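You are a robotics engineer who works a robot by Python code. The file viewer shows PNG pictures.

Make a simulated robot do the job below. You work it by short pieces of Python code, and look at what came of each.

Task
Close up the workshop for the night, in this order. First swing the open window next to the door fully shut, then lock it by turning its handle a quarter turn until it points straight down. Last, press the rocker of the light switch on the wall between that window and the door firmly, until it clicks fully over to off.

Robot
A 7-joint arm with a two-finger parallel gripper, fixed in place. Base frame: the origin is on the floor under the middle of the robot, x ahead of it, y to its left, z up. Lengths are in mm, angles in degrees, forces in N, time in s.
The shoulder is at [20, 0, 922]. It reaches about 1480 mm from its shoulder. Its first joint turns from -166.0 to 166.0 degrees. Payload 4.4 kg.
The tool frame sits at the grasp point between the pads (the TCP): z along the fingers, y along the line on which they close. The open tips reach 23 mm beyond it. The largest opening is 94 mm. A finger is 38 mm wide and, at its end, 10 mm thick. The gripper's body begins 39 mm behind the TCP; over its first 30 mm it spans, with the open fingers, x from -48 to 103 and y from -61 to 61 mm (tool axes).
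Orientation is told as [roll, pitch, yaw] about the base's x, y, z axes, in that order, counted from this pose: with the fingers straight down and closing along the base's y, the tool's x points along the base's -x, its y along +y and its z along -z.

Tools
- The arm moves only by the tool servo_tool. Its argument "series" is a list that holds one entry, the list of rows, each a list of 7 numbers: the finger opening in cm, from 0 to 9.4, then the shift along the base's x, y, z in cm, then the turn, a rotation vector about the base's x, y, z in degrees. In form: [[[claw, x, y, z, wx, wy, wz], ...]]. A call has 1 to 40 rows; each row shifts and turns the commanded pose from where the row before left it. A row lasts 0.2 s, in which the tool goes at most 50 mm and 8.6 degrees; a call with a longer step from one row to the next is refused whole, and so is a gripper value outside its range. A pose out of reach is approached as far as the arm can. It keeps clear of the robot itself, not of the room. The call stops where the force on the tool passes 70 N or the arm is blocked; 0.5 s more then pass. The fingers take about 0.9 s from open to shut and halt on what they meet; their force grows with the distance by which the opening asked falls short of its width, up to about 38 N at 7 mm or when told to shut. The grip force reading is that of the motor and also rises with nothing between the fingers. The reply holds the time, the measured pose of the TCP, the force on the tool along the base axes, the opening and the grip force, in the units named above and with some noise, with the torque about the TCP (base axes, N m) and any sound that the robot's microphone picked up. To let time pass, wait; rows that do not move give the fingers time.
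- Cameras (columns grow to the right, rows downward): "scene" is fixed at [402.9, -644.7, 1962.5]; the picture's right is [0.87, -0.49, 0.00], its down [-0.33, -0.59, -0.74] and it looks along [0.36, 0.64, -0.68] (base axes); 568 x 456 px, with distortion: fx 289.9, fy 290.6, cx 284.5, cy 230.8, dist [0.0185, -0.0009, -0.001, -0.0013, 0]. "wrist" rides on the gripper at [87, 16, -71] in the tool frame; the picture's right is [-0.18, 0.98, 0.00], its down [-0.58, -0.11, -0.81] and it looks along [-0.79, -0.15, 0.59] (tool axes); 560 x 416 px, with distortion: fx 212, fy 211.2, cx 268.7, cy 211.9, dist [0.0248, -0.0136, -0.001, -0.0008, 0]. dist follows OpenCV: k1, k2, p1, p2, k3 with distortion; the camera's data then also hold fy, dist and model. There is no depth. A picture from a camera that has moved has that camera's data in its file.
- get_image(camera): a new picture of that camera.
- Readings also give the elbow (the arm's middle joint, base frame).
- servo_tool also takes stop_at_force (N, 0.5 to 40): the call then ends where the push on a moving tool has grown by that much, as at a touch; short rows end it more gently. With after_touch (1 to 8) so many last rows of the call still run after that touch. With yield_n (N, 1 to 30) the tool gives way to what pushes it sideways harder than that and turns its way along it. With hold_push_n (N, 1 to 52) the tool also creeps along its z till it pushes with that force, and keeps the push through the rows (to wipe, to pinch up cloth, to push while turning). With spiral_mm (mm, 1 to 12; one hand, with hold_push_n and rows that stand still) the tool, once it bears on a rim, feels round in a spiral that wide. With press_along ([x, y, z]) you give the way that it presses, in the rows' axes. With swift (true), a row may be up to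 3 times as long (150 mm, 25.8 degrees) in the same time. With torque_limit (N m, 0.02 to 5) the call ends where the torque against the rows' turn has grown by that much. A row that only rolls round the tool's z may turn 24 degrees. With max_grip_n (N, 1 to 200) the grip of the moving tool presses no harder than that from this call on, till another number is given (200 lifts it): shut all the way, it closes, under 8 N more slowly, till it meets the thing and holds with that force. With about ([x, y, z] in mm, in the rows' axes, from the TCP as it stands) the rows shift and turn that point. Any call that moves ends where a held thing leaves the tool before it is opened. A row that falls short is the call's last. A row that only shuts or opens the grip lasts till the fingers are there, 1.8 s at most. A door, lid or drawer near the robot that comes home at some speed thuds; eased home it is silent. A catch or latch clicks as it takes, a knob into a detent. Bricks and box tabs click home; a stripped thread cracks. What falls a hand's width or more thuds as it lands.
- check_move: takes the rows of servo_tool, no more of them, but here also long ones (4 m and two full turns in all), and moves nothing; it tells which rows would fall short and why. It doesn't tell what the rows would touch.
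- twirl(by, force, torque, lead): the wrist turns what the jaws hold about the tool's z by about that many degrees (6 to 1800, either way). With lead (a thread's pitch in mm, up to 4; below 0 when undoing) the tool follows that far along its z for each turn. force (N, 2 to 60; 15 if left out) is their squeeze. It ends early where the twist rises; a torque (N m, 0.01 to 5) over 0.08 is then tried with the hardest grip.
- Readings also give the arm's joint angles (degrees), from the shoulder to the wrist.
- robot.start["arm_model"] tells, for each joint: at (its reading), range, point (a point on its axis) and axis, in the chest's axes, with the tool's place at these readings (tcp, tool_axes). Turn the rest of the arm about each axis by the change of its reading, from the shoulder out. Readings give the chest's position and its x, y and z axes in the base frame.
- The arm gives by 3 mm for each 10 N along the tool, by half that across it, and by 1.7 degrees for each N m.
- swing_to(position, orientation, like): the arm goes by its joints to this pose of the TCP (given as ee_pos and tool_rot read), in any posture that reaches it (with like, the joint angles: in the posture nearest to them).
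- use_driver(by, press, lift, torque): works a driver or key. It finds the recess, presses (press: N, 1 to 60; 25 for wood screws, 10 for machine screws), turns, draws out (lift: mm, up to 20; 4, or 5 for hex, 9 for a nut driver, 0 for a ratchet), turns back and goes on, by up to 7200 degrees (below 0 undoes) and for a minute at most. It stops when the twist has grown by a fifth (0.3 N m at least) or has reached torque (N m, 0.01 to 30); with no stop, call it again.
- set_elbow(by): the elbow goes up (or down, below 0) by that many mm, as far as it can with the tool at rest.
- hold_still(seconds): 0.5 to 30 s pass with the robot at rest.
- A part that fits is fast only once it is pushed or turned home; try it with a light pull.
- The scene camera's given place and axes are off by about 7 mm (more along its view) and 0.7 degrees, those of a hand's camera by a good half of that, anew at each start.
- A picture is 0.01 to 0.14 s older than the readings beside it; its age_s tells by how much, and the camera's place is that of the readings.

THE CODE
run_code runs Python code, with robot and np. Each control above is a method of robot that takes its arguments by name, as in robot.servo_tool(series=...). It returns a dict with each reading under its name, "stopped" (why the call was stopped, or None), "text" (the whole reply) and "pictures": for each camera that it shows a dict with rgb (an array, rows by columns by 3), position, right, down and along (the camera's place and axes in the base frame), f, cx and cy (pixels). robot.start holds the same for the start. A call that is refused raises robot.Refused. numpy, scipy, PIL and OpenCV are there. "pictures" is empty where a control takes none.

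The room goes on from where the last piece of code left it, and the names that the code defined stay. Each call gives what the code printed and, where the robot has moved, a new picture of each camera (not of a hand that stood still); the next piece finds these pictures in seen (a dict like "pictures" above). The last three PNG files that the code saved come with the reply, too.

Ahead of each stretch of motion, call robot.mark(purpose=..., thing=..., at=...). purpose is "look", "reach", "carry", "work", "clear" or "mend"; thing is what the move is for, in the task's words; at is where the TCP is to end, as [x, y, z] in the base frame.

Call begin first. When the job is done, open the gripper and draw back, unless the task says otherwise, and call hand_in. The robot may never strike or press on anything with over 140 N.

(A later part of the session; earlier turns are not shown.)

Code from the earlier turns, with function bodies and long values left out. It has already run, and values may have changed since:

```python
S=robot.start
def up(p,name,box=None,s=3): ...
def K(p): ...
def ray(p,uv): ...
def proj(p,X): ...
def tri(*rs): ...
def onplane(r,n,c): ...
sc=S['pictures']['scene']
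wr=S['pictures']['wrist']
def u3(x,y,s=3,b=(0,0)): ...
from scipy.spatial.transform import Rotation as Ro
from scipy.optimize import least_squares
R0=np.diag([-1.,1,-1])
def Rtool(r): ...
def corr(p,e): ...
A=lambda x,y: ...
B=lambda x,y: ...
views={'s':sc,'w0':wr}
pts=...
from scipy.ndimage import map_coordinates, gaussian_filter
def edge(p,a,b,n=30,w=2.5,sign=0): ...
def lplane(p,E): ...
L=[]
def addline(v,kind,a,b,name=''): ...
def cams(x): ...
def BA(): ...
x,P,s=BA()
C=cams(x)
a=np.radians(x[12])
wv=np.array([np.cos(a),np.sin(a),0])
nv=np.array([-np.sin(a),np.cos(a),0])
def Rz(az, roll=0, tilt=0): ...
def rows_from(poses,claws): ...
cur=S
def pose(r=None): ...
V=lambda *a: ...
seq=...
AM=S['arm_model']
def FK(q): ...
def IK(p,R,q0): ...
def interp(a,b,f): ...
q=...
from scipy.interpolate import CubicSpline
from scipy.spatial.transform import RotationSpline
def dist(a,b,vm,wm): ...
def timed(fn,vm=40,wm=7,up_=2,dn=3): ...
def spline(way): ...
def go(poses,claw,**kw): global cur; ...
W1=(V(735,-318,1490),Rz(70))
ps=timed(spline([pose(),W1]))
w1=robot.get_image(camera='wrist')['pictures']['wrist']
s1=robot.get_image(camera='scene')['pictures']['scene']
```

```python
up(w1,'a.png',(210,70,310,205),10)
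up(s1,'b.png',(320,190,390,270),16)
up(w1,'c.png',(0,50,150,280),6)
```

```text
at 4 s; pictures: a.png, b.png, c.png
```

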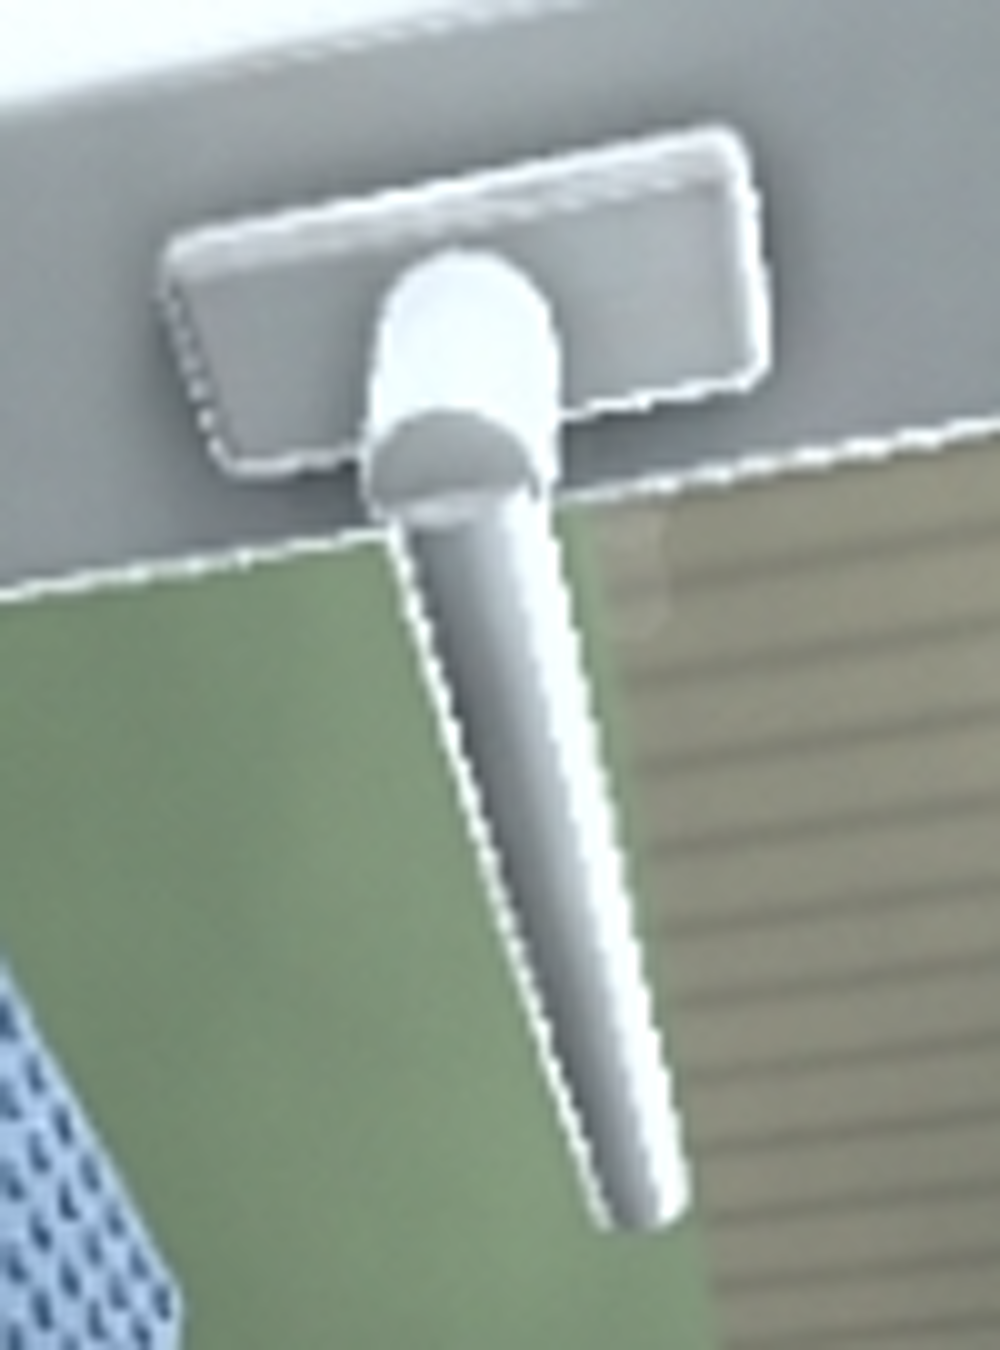

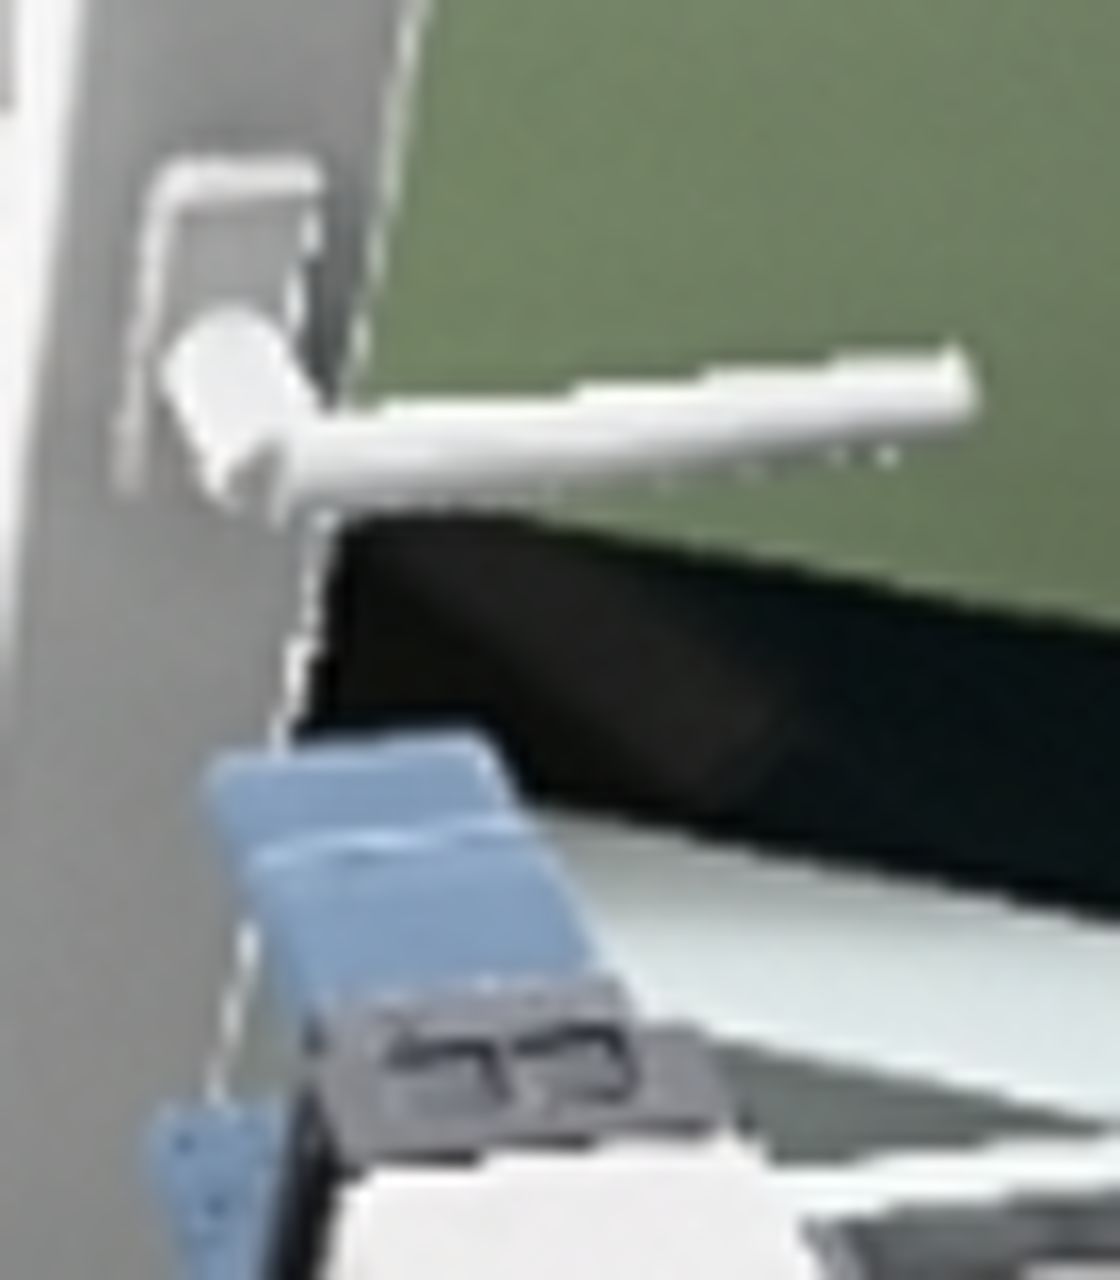

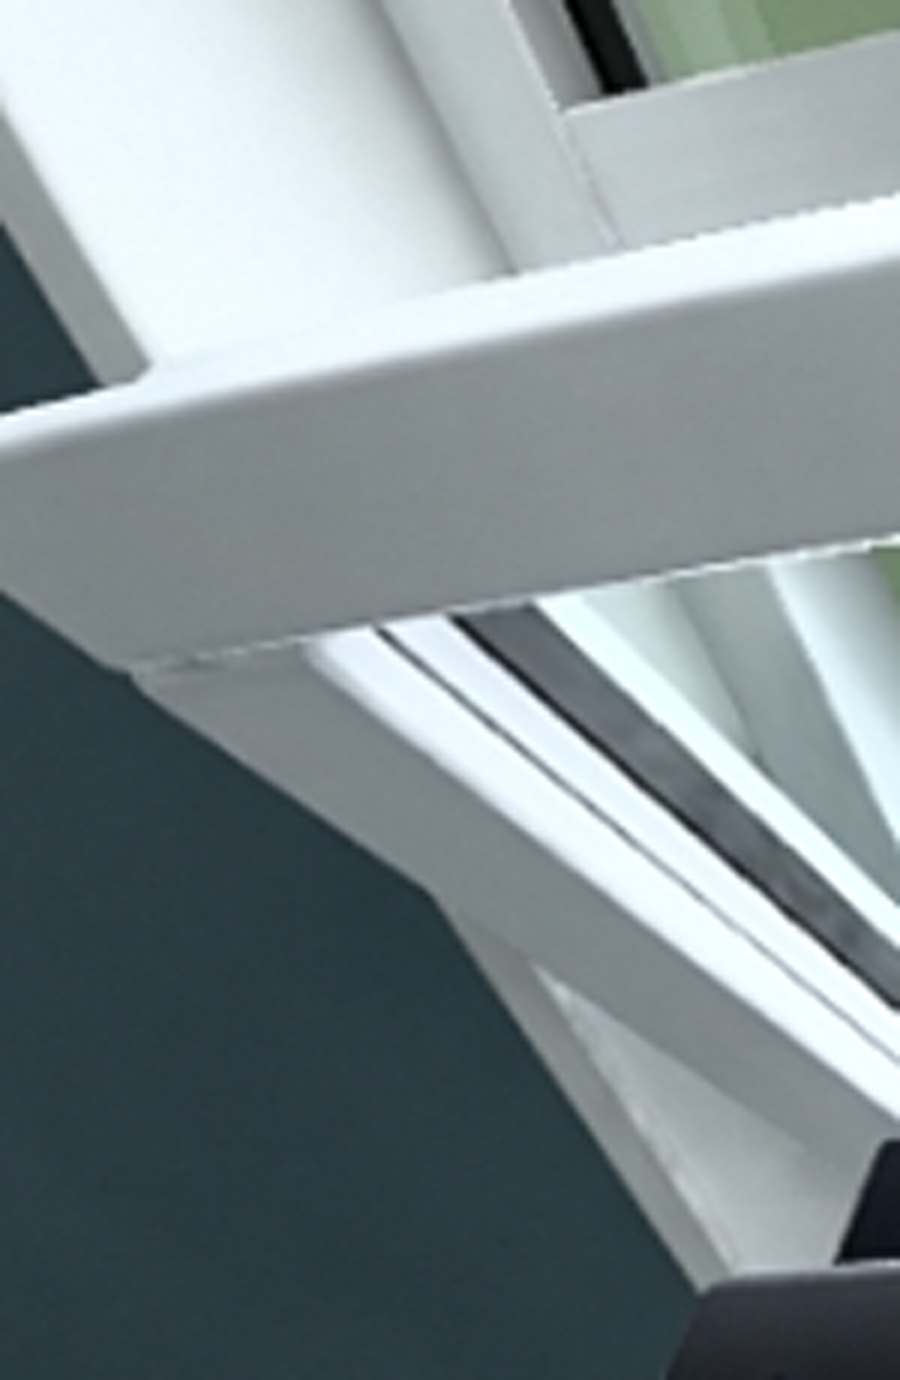

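```python
views['w1']=w1
D=lambda x,y:u3(x,y,10,(210,70));E_=lambda x,y:u3(x,y,16,(320,190));F=lambda x,y:u3(x,y,6,(0,50))
pts['jB']['w1']=F(126,672);pts['jT']['w1']=F(303,645)
pts['hub']={'s':E_(275,490),'w1':D(450,470)}
pts['lend']={'s':E_(958,402),'w1':D(642,1203)}
pts['roseTL']={'s':E_(155,160),'w1':D(735,122)}
pts['roseTR']={'s':E_(322,195),'w1':D(765,380)}
pts['mull']={'s':u3(917,706),'w1':F(560,112),'w0':u3(1237,449)}
pts['corner']['w1']=u3(175,1195)
p1,R1=pose();p0,R0_=pose(S)
known=[('s',p1+R1@[19,40,23],E_(205,762)),('s',p1+R1@[-19,40,23],E_(488,728)),('s',p1+R1@[19,-30,23],E_(142,1108)),
('w1',p1+R1@[19,-30,23],u3(612,472)),('w1',p1+R1@[-19,-30,23],u3(685,600)),('w1',p1+R1@[19,30,23],u3(968,412)),
('w0',p0+R0_@[19,-46.9,23],u3(527,485)),('w0',p0+R0_@[-19,-46.9,23],u3(616,608)),('w0',p0+R0_@[19,46.9,23],u3(1075,400))]
C=cams(x)
for v,X,uv in known: print(v,proj(C[v],X)[0]-uv)
L[:]=[l for l in L if not(l[0]=='w0' and l[1]=='v')]
addline('w1','v',u3(460,418),u3(730,373),'stile R')
addline('w1','v',u3(400,178),u3(930,52),'mull')
addline('w1','s',u3(85,500),u3(205,588),'sash bottom')
addline('s','s',u3(945,886),u3(1040,876),'sash bottom')
addline('s','s',A(345,845),A(1180,750),'sash glass')
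addline('w0','s',B(715,150),B(580,425),'sash bottom')
views['s1']=s1
addline('s1','v',u3(365,10),u3(548,655),'frameL')
addline('s1','v',u3(5,135),u3(300,680),'door frame')
def BA():
    names=list(pts)
    x0=np.concatenate([np.zeros(12),[-45.5,630,-20]]+[tri(*[ray(views[v],uv) for v,uv in pts[n].items()])[0] for n in names])
    def res(x):
        C=cams(x);r=list(x[:3]/.5)+list(x[3:6]/[5,5,8])+list(x[6:9]/.3)+list(x[9:12]/3)
        for i,n in enumerate(names):
            X=x[15+3*i:18+3*i]
            for v,uv in pts[n].items(): r+=list((proj(C[v],X)[0]-uv)/.7)
            if n=='corner': r.append(X[2]/2)
        for v,X,uv in known: r+=list((proj(C[v],X)[0]-uv)/(.8 if v[0]=='s' else 2.5))
        a=np.radians(x[12]);b=np.radians(x[14]);dirs={'v':np.array([0,0,1.]),'w':np.array([np.cos(a),np.sin(a),0]),'n':np.array([-np.sin(a),np.cos(a),0]),'s':np.array([np.cos(b),np.sin(b),0])}
        for v,kind,d0,d1,name in L:
            p=C[v];M=np.stack([p['right'],p['down'],p['along']],1);n=M@np.cross(d0,d1)
            r.append(n@dirs[kind]*p['f']/.4)
            if name=='floor':
                X=onplane((p['position'],M@(d0+d1)),[0,0,1],0);r.append((X@dirs['n']-x[13])/6)
        return np.array(r)
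    s=least_squares(res,x0,loss='soft_l1',x_scale='jac')
    return s.x,{n:s.x[15+3*i:18+3*i] for i,n in enumerate(names)},s
x,P,s=BA()
print(x[:15],s.cost,len(s.fun));C=cams(x)
a=np.radians(x[12]);wv=np.array([np.cos(a),np.sin(a),0]);nv=np.array([-np.sin(a),np.cos(a),0])
b=np.radians(x[14]);sv=np.array([np.cos(b),np.sin(b),0]);sn=np.array([-np.sin(b),np.cos(b),0])
for n,X in P.items(): print(n,X,'wall',round(X@wv),round(X@nv),'sash',round(X@sv),round(X@sn),[np.round(proj(C[v],X)[0]-uv,1) for v,uv in pts[n].items()])
# upper hinge bearing from w1
for q in [(1510,765),(1615,758)]:
    print(onplane(ray(C['w1'],u3(*q)),sv,P['hT']@sv))
```

```text
s [2.75 0.64]
s [1.87 1.11]
s [3.   0.94]
w1 [ 6.4  -3.88]
w1 [ 4.59 -2.46]
w1 [-0.56 -1.79]
w0 [11.32 -2.5 ]
w0 [ 8.34 -1.68]
w0 [ 2.96 -1.29]
w1 v stile R 0.1
w1 v mull 0.06
w1 s sash bottom 0.03
s s sash bottom 0.11
s s sash glass 0.14
w0 s sash bottom 0.05
s1 v frameL 0.04
s1 v door frame 0.04
[  0.8   -0.01  -0.96   3.33   0.17  10.48  -0.06  -0.19  -0.21   1.3
  -1.81   4.21 -44.87 636.87 -19.88] 23.09809383476095 127
sashBL [ 806.9  -139.59 1075.97] wall 670 470 sash 806 143 [array([-0.1,  0.2]), array([0.1, 0.2])]
jB [ 857.7  -163.15 1087.1 ] wall 723 490 sash 862 138 [array([0.6, 0.1]), array([0.1, 0.4]), array([-0.1, -0.2])]
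jT [ 860.47 -162.38 1139.2 ] wall 724 492 sash 864 140 [array([ 0.3, -0.5]), array([-0.,  0.]), array([-0.2,  0. ])]
inR [1258.95 -312.02 1143.48] wall 1112 667 sash 1290 135 [array([ 0., -0.]), array([-0., -0.])]
sillT [1285.24 -462.44 1043.47] wall 1237 579 sash 1366 2 [array([-0.1,  0.3]), array([0.3, 0.5])]
sillB [1289.25 -463.33 1014.98] wall 1241 581 sash 1370 3 [array([-0.,  0.]), array([0., 0.])]
ear [1325.45 -422.29 1046.19] wall 1237 636 sash 1390 54 [array([ 0. , -0.2]), array([-0.2, -0.3])]
rev [1305.87 -404.15 1049.95] wall 1211 635 sash 1365 64 [array([ 0., -0.]), array([-0., -0.])]
revF [1371.56 -342.75 1043.44] wall 1214 725 sash 1406 144 [array([ 0. , -0.1]), array([-0.1, -0.1])]
hT [1311.22 -338.18 1204.42] wall 1168 685 sash 1348 128 [array([ 0. , -0.1]), array([-0.1, -0.1])]
hB [1316.92 -338.14 1130.02] wall 1172 690 sash 1353 130 [array([ 0.1, -0.7]), array([-0.6, -1. ])]
corner [1887.42 -985.12   -0.21] wall 2033 634 sash 2110 -285 [array([-0.9,  0.1]), array([-0.9,  1.6]), array([0.4, 0.2])]
hub [ 814.6  -192.12 1469.4 ] wall 713 439 sash 831 96 [array([-0.5, -0.2]), array([-0. ,  0.2])]
lend [ 930.41 -229.52 1469.85] wall 821 494 sash 953 101 [array([0.2, 0.2]), array([ 0. , -0.2])]
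roseTL [ 822.16 -145.3  1502.37] wall 685 477 sash 823 143 [array([0.5, 0.1]), array([-0. , -0.2])]
roseTR [ 839.71 -165.1  1502.53] wall 712 475 sash 846 130 [array([-0.1, -0. ]), array([0. , 0.1])]
mull [ 935.05  117.91 1077.6 ] wall 579 743 sash 839 429 [array([-0.5,  5.6]), array([0.5, 0.1]), array([ 0.1, -0.2])]
[1311.36 -337.81 2025.21]
[1311.11 -338.49 2108.13]
at 4 s; pictures: none, as the robot has not moved
```

```python
pts['mull']['s']=u3(915,722)
x,P,s=BA()
print(x[:15],s.cost,len(s.fun));C=cams(x)
a=np.radians(x[12]);wv=np.array([np.cos(a),np.sin(a),0]);nv=np.array([-np.sin(a),np.cos(a),0])
b=np.radians(x[14]);sv=np.array([np.cos(b),np.sin(b),0]);sn=np.array([-np.sin(b),np.cos(b),0])
for n in ['hub','lend','hT','hB','mull','jT','inR','revF']: X=P[n];print(n,X,'wall',round(X@wv),round(X@nv),'sash',round(X@sv),round(X@sn))
for v,X,uv in known: print(v,proj(C[v],X)[0]-uv)
Z=V(0,0,1)
G=P['hub']+sn*5.5+sv*75;az0=90+x[14]
print(G,az0)
ps=timed(spline([pose(),(G-sn*62-sv*10,Rz(az0)),(G,Rz(az0))]),vm=30)
print([(round(p[0]@sv),round(p[0]@sn),round(p[0][2])) for p in ps])
robot.mark(purpose='reach',thing='window handle',at=G.tolist())
go(ps,5.0)
w2=robot.get_image(camera='wrist')['pictures']['wrist'];s2=robot.get_image(camera='scene')['pictures']['scene']
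up(w2,'a.png');up(s2,'b.png',(310,180,420,280),10)
```

```text
[  0.81   0.02  -0.93   2.94   0.15  10.24  -0.07  -0.23  -0.22   1.39
  -1.78   4.12 -44.91 636.94 -19.92] 15.63938951391781 127
hub [ 814.79 -191.94 1469.27] wall 713 439 sash 831 97
lend [ 930.8  -229.39 1469.65] wall 821 495 sash 953 101
hT [1311.08 -338.78 1204.58] wall 1168 686 sash 1348 128
hB [1316.58 -338.8  1130.37] wall 1172 690 sash 1353 130
mull [ 933.12  115.77 1079.06] wall 579 741 sash 838 427
jT [ 859.62 -163.06 1140.04] wall 724 491 sash 864 140
inR [1258.71 -312.62 1143.73] wall 1112 667 sash 1290 135
revF [1371.22 -343.44 1043.77] wall 1214 725 sash 1406 144
s [ 0.15 -0.35]
s [-0.57  0.13]
s [0.51 0.21]
w1 [-0.72 -1.88]
w1 [-0.52  0.24]
w1 [-4.35  0.06]
w0 [ 3.64 -0.44]
w0 [2.84 0.99]
w0 [0.46 0.55]
[ 887.17 -212.33 1469.27] 70.08008055785874
[(798, -49, 1490), (806, -45, 1488), (821, -36, 1485), (842, -21, 1480), (863, -5, 1476), (881, 14, 1472), (895, 37, 1469), (902, 63, 1469), (905, 83, 1469), (906, 96, 1469), (906, 103, 1469)]
t: 5.9
ee_pos: [886.9, -212.0, 1469.4]
tool_rot: [90.1, 0.1, -19.7]
wrist_force: [-0.7, 0.1, 0.1]
ft_torque: [-0.04, -0.02, 0.0]
finger_gap: 50.0
grasp_force: 0.0
joint angles: [25.1, 16.9, 5.0, 79.2, 89.0, 95.3, -11.0]
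elbow: [262.2, -115.2, 1539.1]
joints allow a turn about the tool's z of: [180.0, -160.0]
chest position: [-0.0, 0.3, 922.2]
chest axes: [[1.0, -0.0001, 0.0], [0.0001, 1.0, 0.0], [0.0, 0.0, 1.0]]
at 6 s; pictures: scene, wrist, a.png, b.png
```

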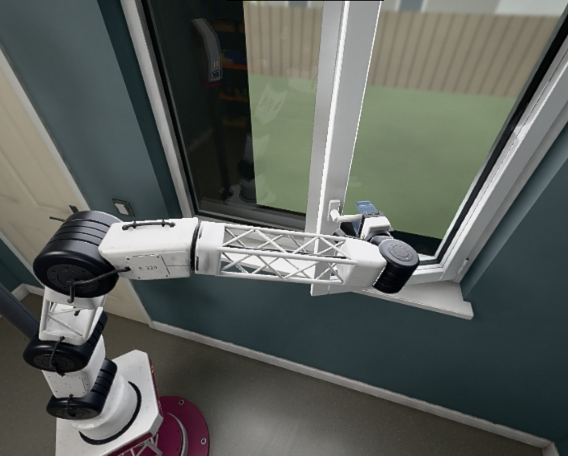

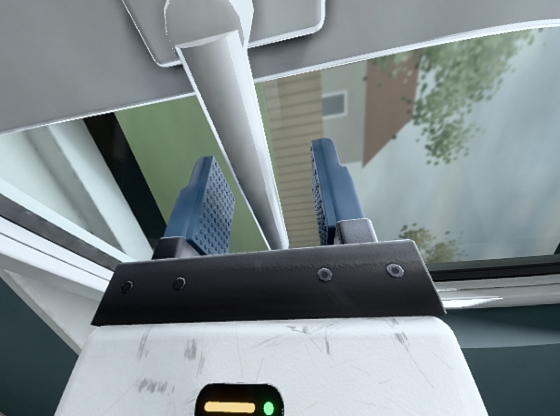

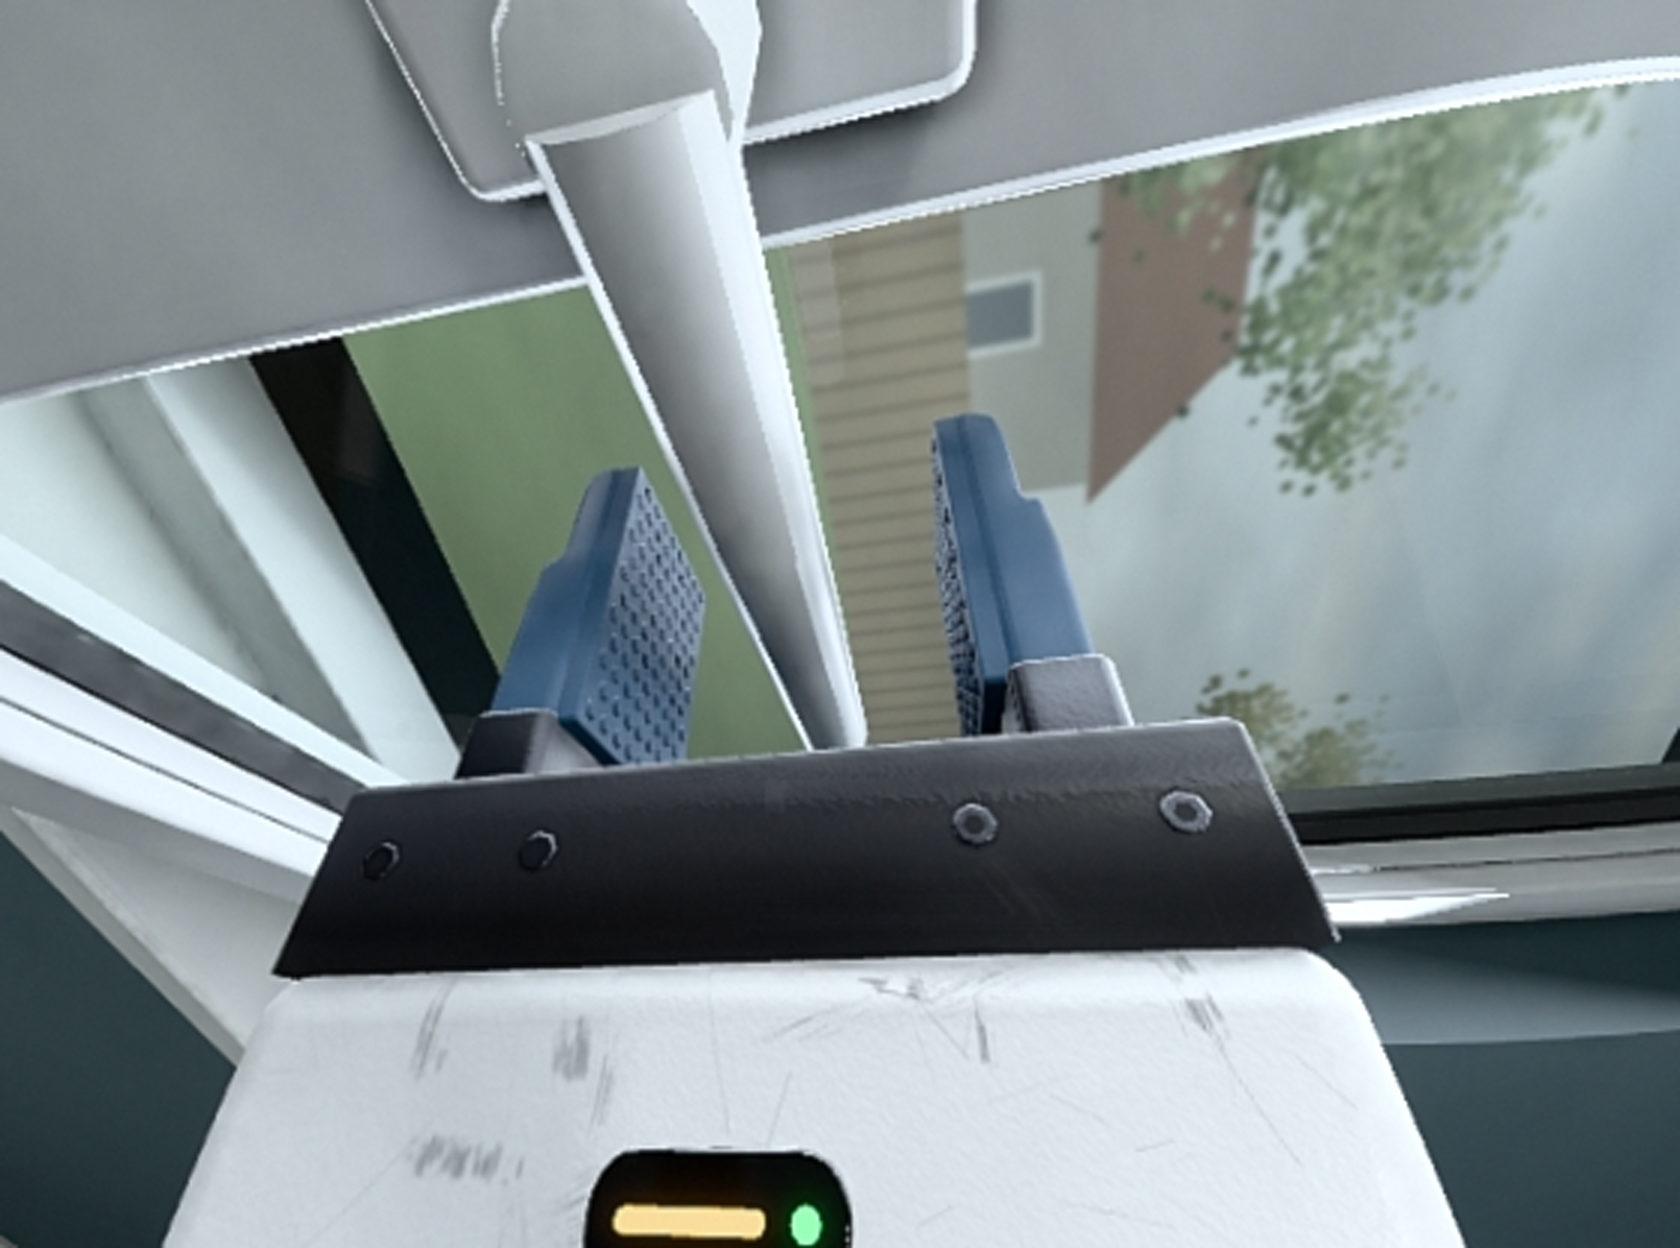

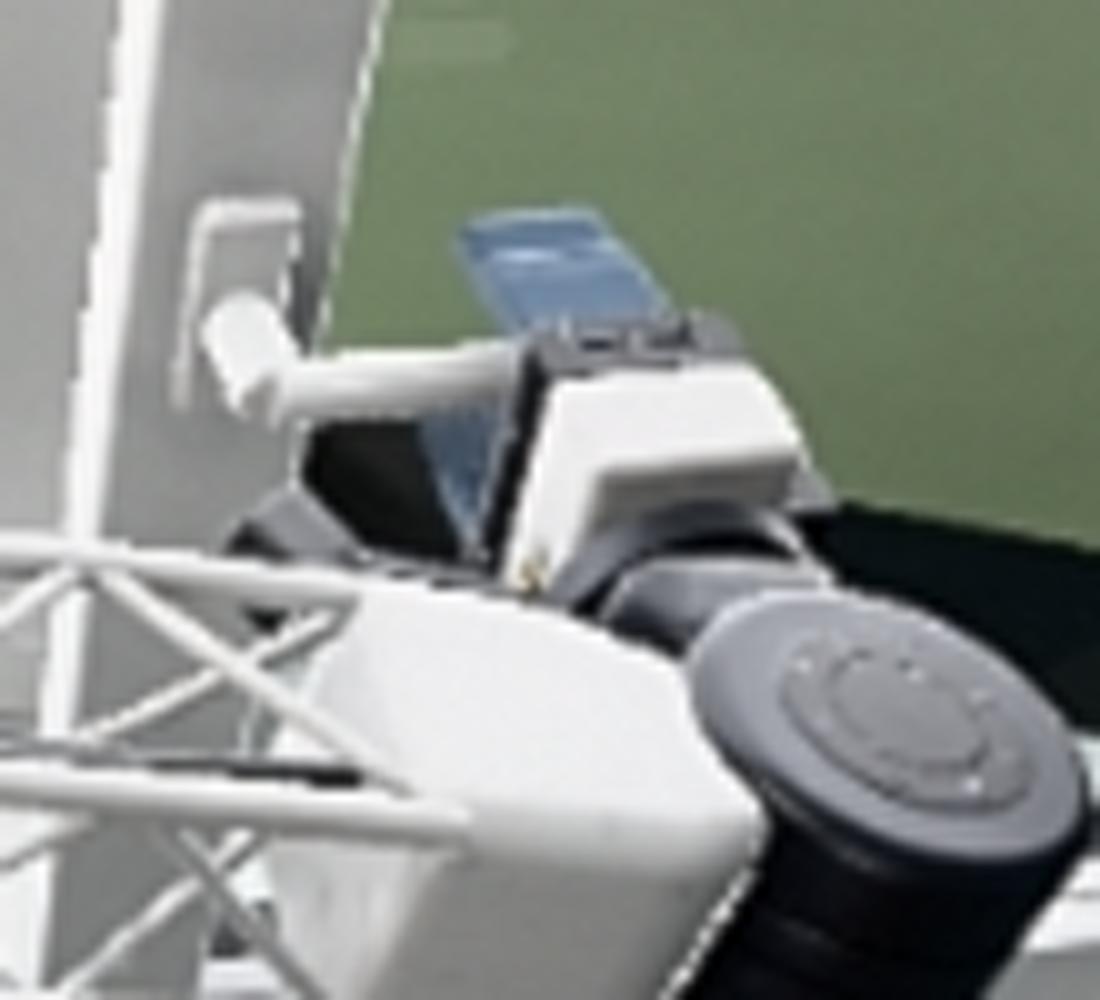

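```python
views['w2']=w2;C=cams(x)
p2,R2=pose()
T=lambda X:R2.T@(X-p2)
for nm,q1,q2 in [('lever root L',D(388,517),u3(524,138)),('lever root R',D(528,485),u3(712,90)),('rose BR',D(232,478),u3(482,199)),('rose TR',D(765,380),u3(963,88)),('hub',D(450,470),u3(606,45))]:
    X,e=tri(ray(C['w1'],q1),ray(C['w2'],q2));print(nm,X,T(X),e)
print(proj(C['w2'],P['hub'])*3+1,proj(C['w2'],P['lend'])*3+1)
# cylinder fit of lever
Es=[('w1',edge(w1,D(400,580),D(585,1170))),('w1',edge(w1,D(560,560),D(685,1150))),('w2',edge(w2,u3(590,295),u3(795,722))),('w2',edge(w2,u3(768,265),u3(858,690)))]
rs=[ray(C[v],e) for v,E in Es for e in E]
def f(k):
    o=p2+R2@[0,k[0],k[1]];d=R2@[1,k[2],k[3]];d/=np.linalg.norm(d);r=[]
    for a_,b_ in rs:
        n=np.cross(d,b_);n/=np.linalg.norm(n);r.append(abs((a_-o)@n)-k[4])
    return r
s_=least_squares(f,[0,0,0,0,8],loss='soft_l1',f_scale=.2);print(s_.x*[1,1,57.3,57.3,1],np.std(s_.fun))
```

```text
lever root L [ 816.91 -194.55 1461.69] [71.76 -7.83 -7.18] [0.2, 0.2]
lever root R [ 818.25 -192.28 1476.84] [71.29  7.32 -4.57] [0.1, 0.1]
rose BR [ 843.46 -161.93 1435.52] [ 57.72 -34.04  32.44] [0.2, 0.2]
rose TR [ 844.88 -160.02 1501.97] [57.14 32.41 34.83] [0.4, 0.4]
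hub [ 813.74 -192.46 1469.78] [75.46  0.26 -6.26] [0.3, 0.3]
[[602.93  60.18]] [[839.89 739.53]]
[ 1.22 -5.56  0.98 -7.56  7.18] 0.34854994334236544
at 6 s; pictures: none, as the robot has not moved
```

```python
cur=robot.servo_tool(series=[[[0,0,0,0,0,0,0]]]);print(cur['text'])
H=V(1312,-339,1469.4)
def arc(p,R,c,axis,ang):
    def fn(u):
        Q=Ro.from_rotvec(np.array(axis)*np.radians(ang*u)).as_matrix();return c+Q@(p-c),Q@R
    return fn
if 8<cur['finger_gap']<22 and np.linalg.norm(cur['wrist_force'])<12:
    pg,Rg=pose()
    ps=timed(arc(pg,Rg,H,Z,-22.5),vm=16,up_=3,dn=4);print(len(ps),ps[-1][0])
    robot.mark(purpose='work',thing='window',at=arc(pg,Rg,H,Z,-25)(1)[0].tolist())
    go(ps,0,yield_n=8)
w3=robot.get_image(camera='wrist')['pictures']['wrist'];s3=robot.get_image(camera='scene')['pictures']['scene']
up(w3,'a.png');up(s3,'b.png')
```

```text
t: 6.9
ee_pos: [886.6, -211.3, 1467.8]
tool_rot: [90.1, 0.2, -19.7]
wrist_force: [-0.9, -0.5, -0.2]
mean force: [-0.89, 0.32, -0.38]
ft_torque: [0.02, -0.01, 0.04]
finger_gap: 16.9
grasp_force: 38.5
joint angles: [25.1, 16.9, 5.1, 79.3, 89.0, 95.3, -11.1]
elbow: [265.6, -114.4, 1541.7]
joints allow a turn about the tool's z of: [180.0, -160.0]
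chest position: [-0.0, 0.3, 922.2]
chest axes: [[1.0, 0.0, 0.0], [0.0, 1.0, 0.0], [0.0, 0.0, 1.0]]
16 [ 967.85  -58.23 1467.8 ]
t: 10.3
ee_pos: [961.9, -54.2, 1468.4]
tool_rot: [89.5, 0.1, -40.6]
wrist_force: [-9.0, 4.1, 0.3]
ft_torque: [-0.02, 0.04, -0.61]
finger_gap: 16.4
grasp_force: 38.0
joint angles: [12.9, 12.4, 6.6, 83.4, 95.9, 62.9, -13.7]
elbow: [242.2, -50.8, 1556.0]
joints allow a turn about the tool's z of: [180.0, -160.0]
chest position: [-0.1, 0.3, 922.2]
chest axes: [[1.0, 0.0, 0.0001], [0.0, 1.0, 0.0], [-0.0001, 0.0, 1.0]]
at 10 s; pictures: scene, wrist, a.png, b.png
```

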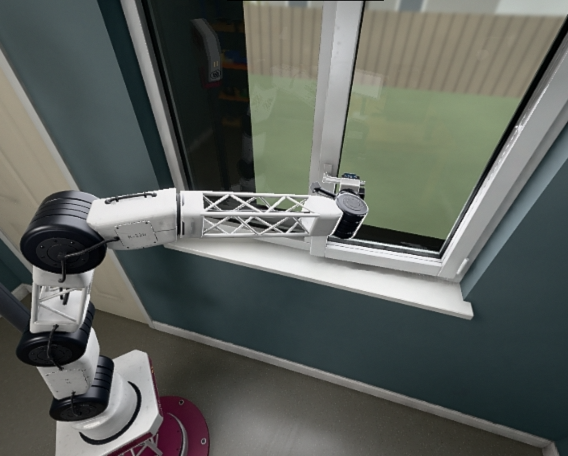

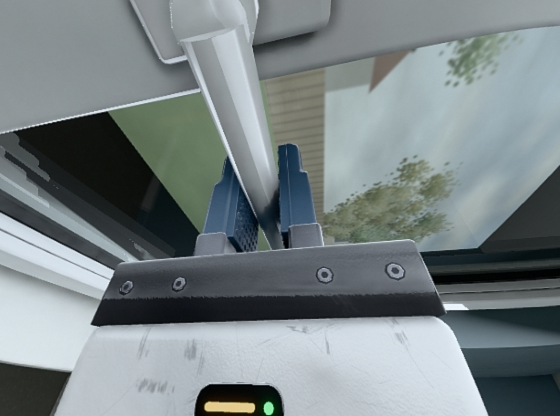

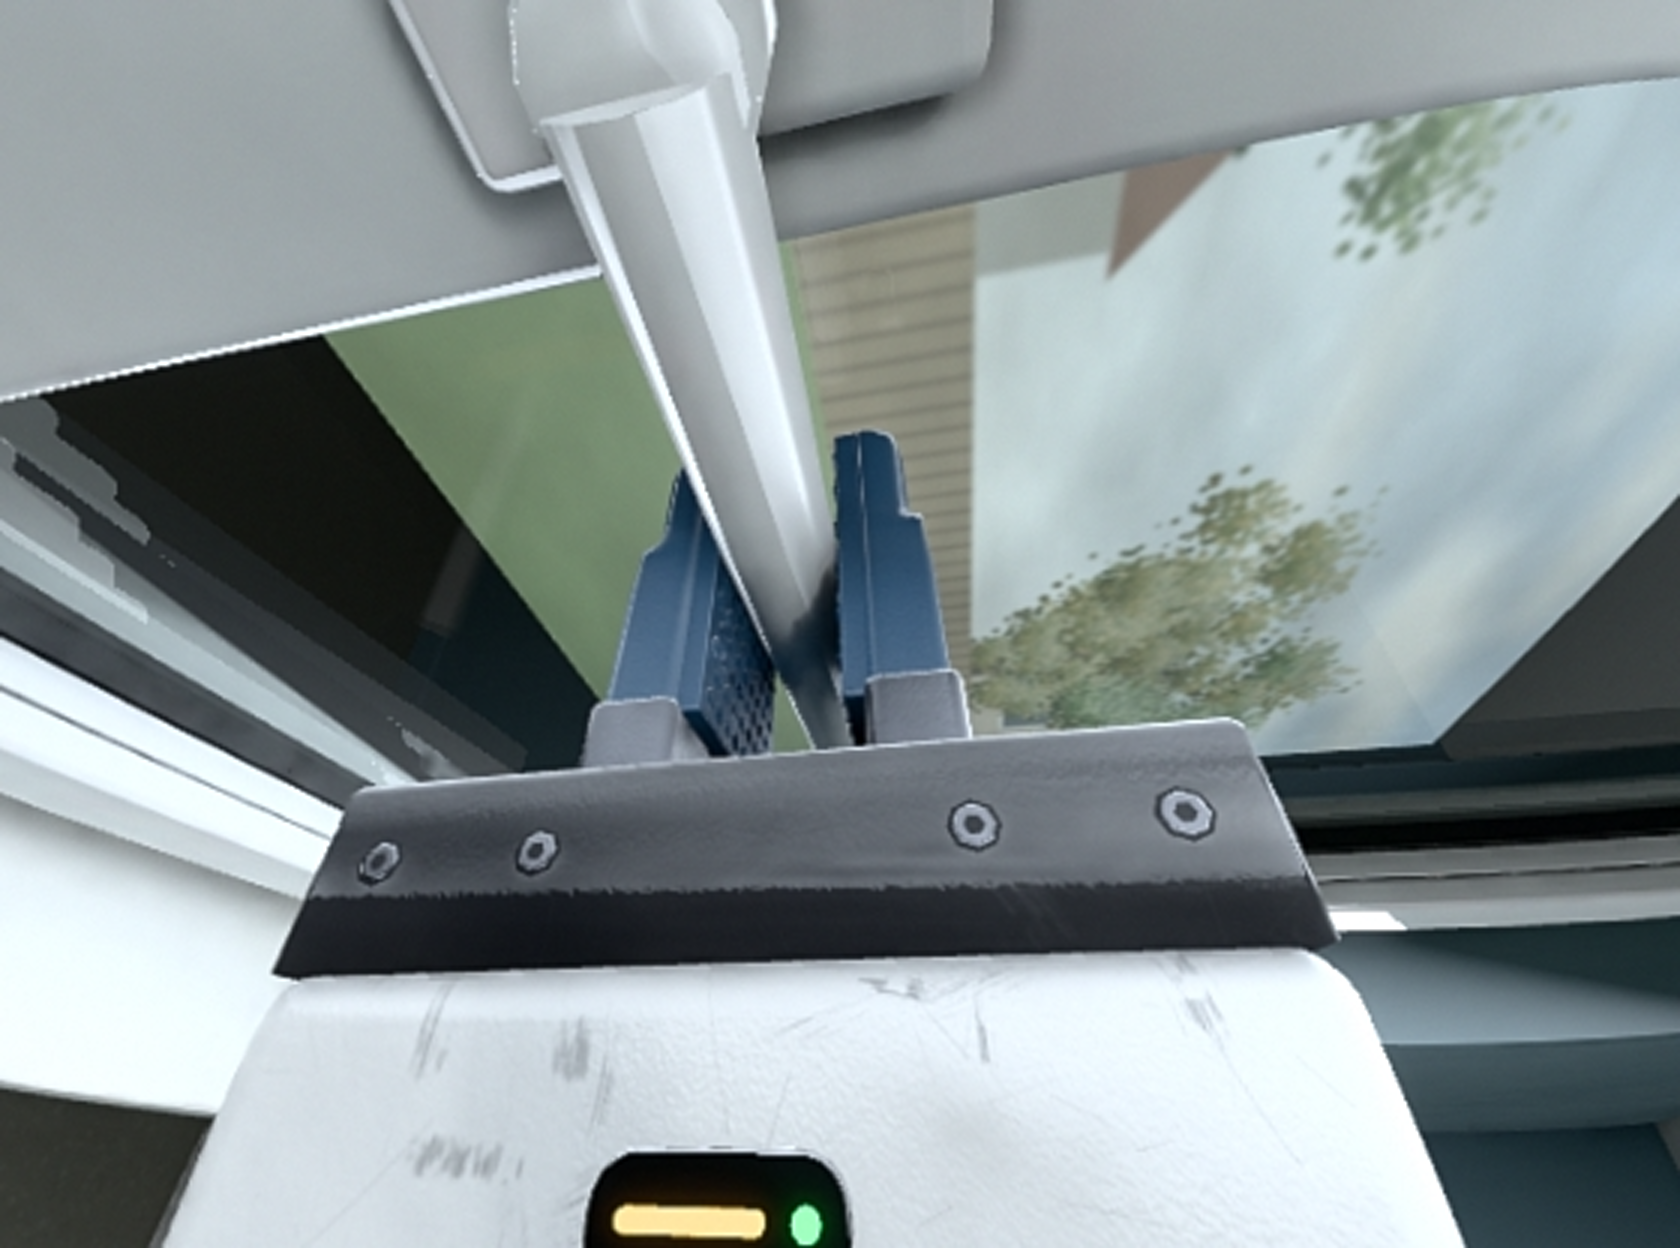

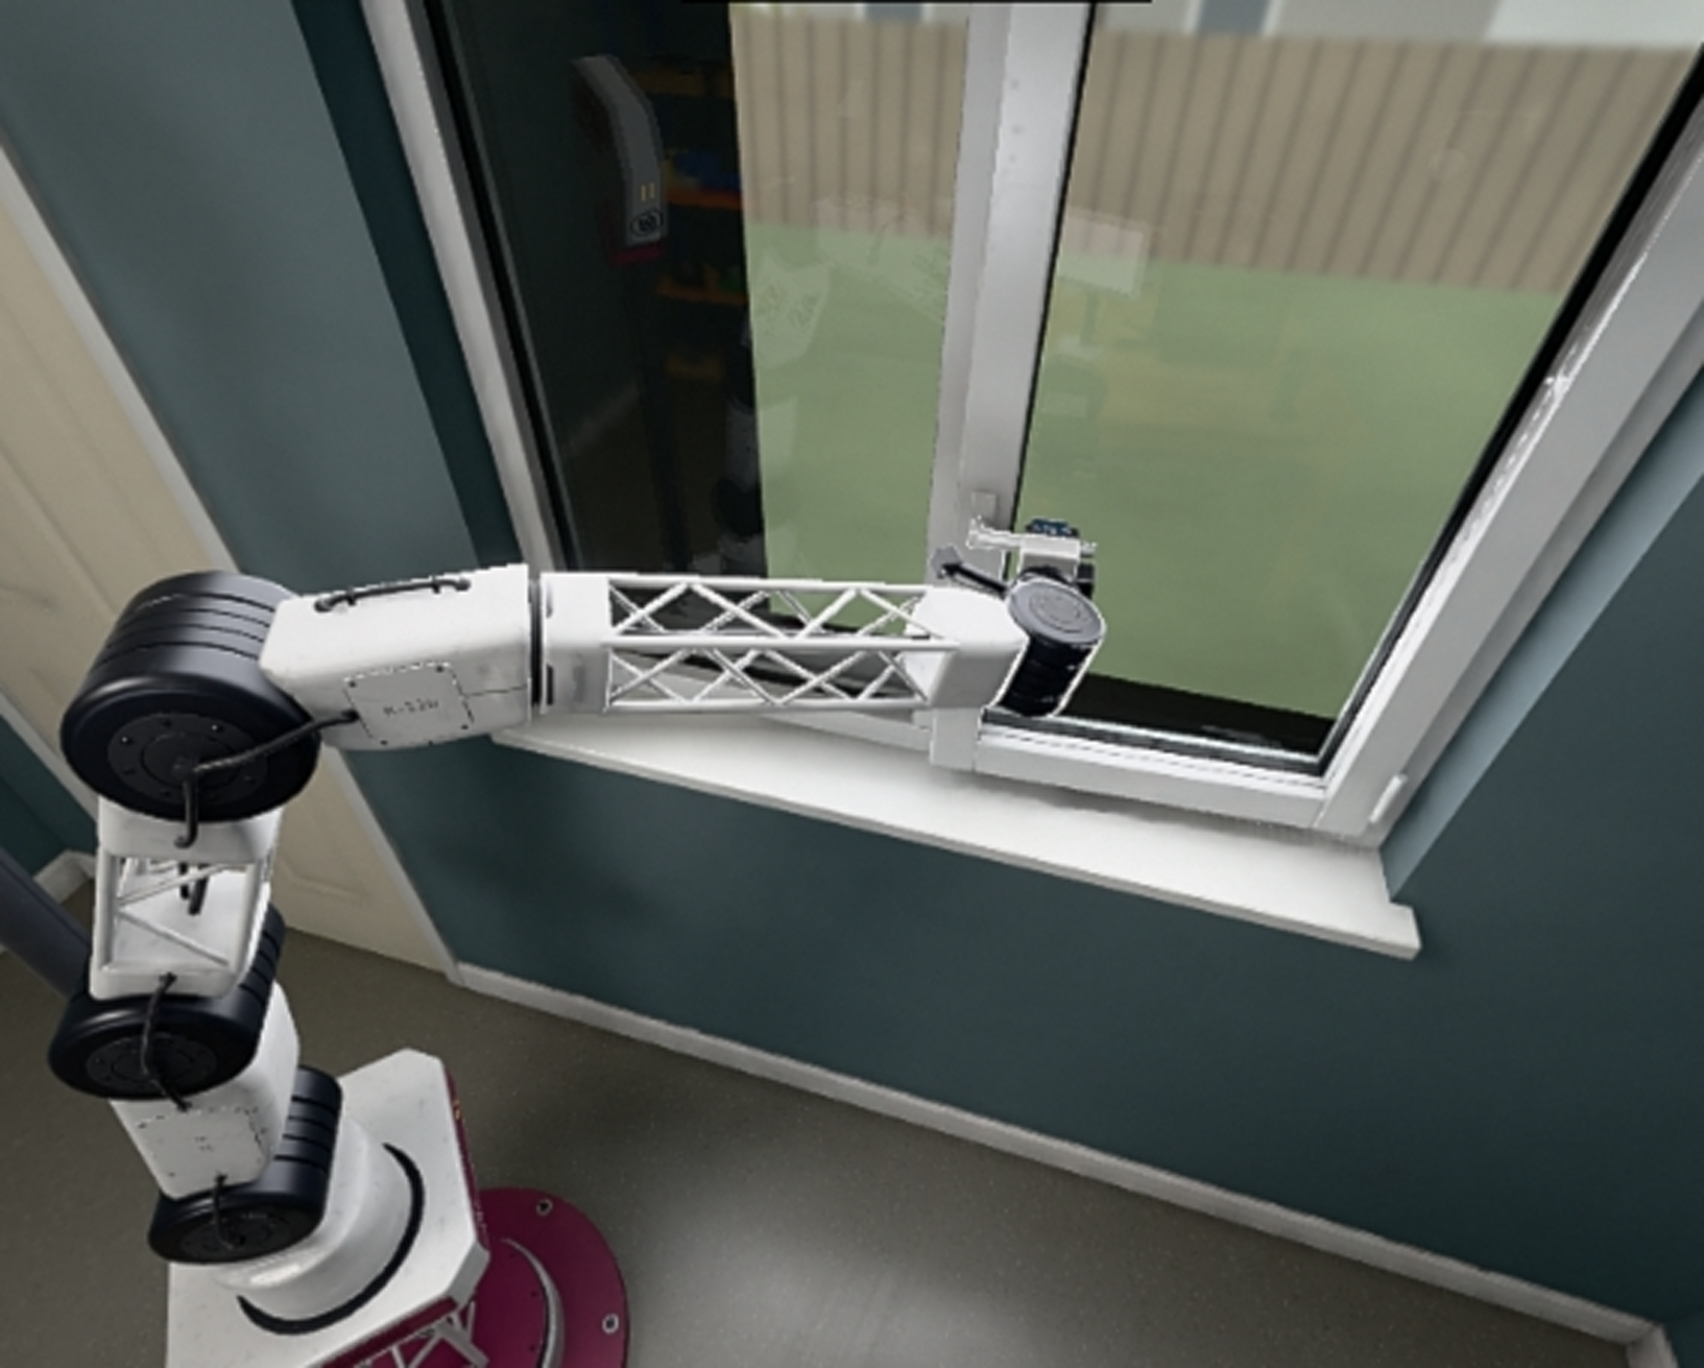

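```python
views['s3']=s3;C=cams(x)
def hdir(v,a,b,w=2.5):
    p=C[v];d0,d1,sd=lplane(views[v],edge(views[v],a,b,w=w));M=np.stack([p['right'],p['down'],p['along']],1);n=M@np.cross(d0,d1)
    return round(float(np.degrees(np.arctan(-n[0]/n[1]))),2),round(sd,2)
print('sash',hdir('s3',u3(1060,727),u3(1305,771),1.5),hdir('s3',u3(985,772),u3(1290,825),1.5),'sill',hdir('s3',u3(620,775),u3(1400,956)))
H=V(1323,-321,1469.4)
p,R=pose()
fa=arc(p,R,H,Z,-4.0)
N=12;ps=[(p,R)]
for i in range(1,N+1):
    pp=fa(i/N)[0]-wv*1.2*min(1,i/4)
    ps.append((pp,Ro.from_euler('z',-4.8*min(1,i/8),degrees=True).as_matrix()@R))
robot.mark(purpose='work',thing='window',at=fa(.7)[0].tolist())
go(ps,0,stop_at_force=20)
p,R=pose();print('w,n',p@wv,p@nv,'F',np.array(cur['wrist_force'])@wv,np.array(cur['wrist_force'])@nv)
w4=robot.get_image(camera='wrist')['pictures']['wrist'];s4=robot.get_image(camera='scene')['pictures']['scene']
up(w4,'a.png');up(s4,'b.png',(290,140,480,300),8)
```

```text
sash (-46.84, np.float64(0.82)) (-41.3, np.float64(0.1)) sill (-44.95, np.float64(0.06))
t: 13.0
ee_pos: [981.2, -31.0, 1467.5]
tool_rot: [89.6, 0.1, -44.8]
wrist_force: [-7.8, -0.3, 0.3]
ft_torque: [-0.04, -0.09, -0.22]
finger_gap: 16.4
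grasp_force: 38.3
joint angles: [10.7, 12.5, 6.8, 83.1, 97.7, 56.7, -14.5]
elbow: [245.1, -43.6, 1553.8]
joints allow a turn about the tool's z of: [180.0, -160.0]
chest position: [-0.1, 0.3, 922.2]
chest axes: [[1.0, 0.0, 0.0001], [0.0, 1.0, 0.0], [-0.0001, 0.0, 1.0]]
w,n 716.7826578251786 670.7734799774607 F -5.312245538575119 -5.7192698255886425
at 13 s; pictures: scene, wrist, a.png, b.png
```

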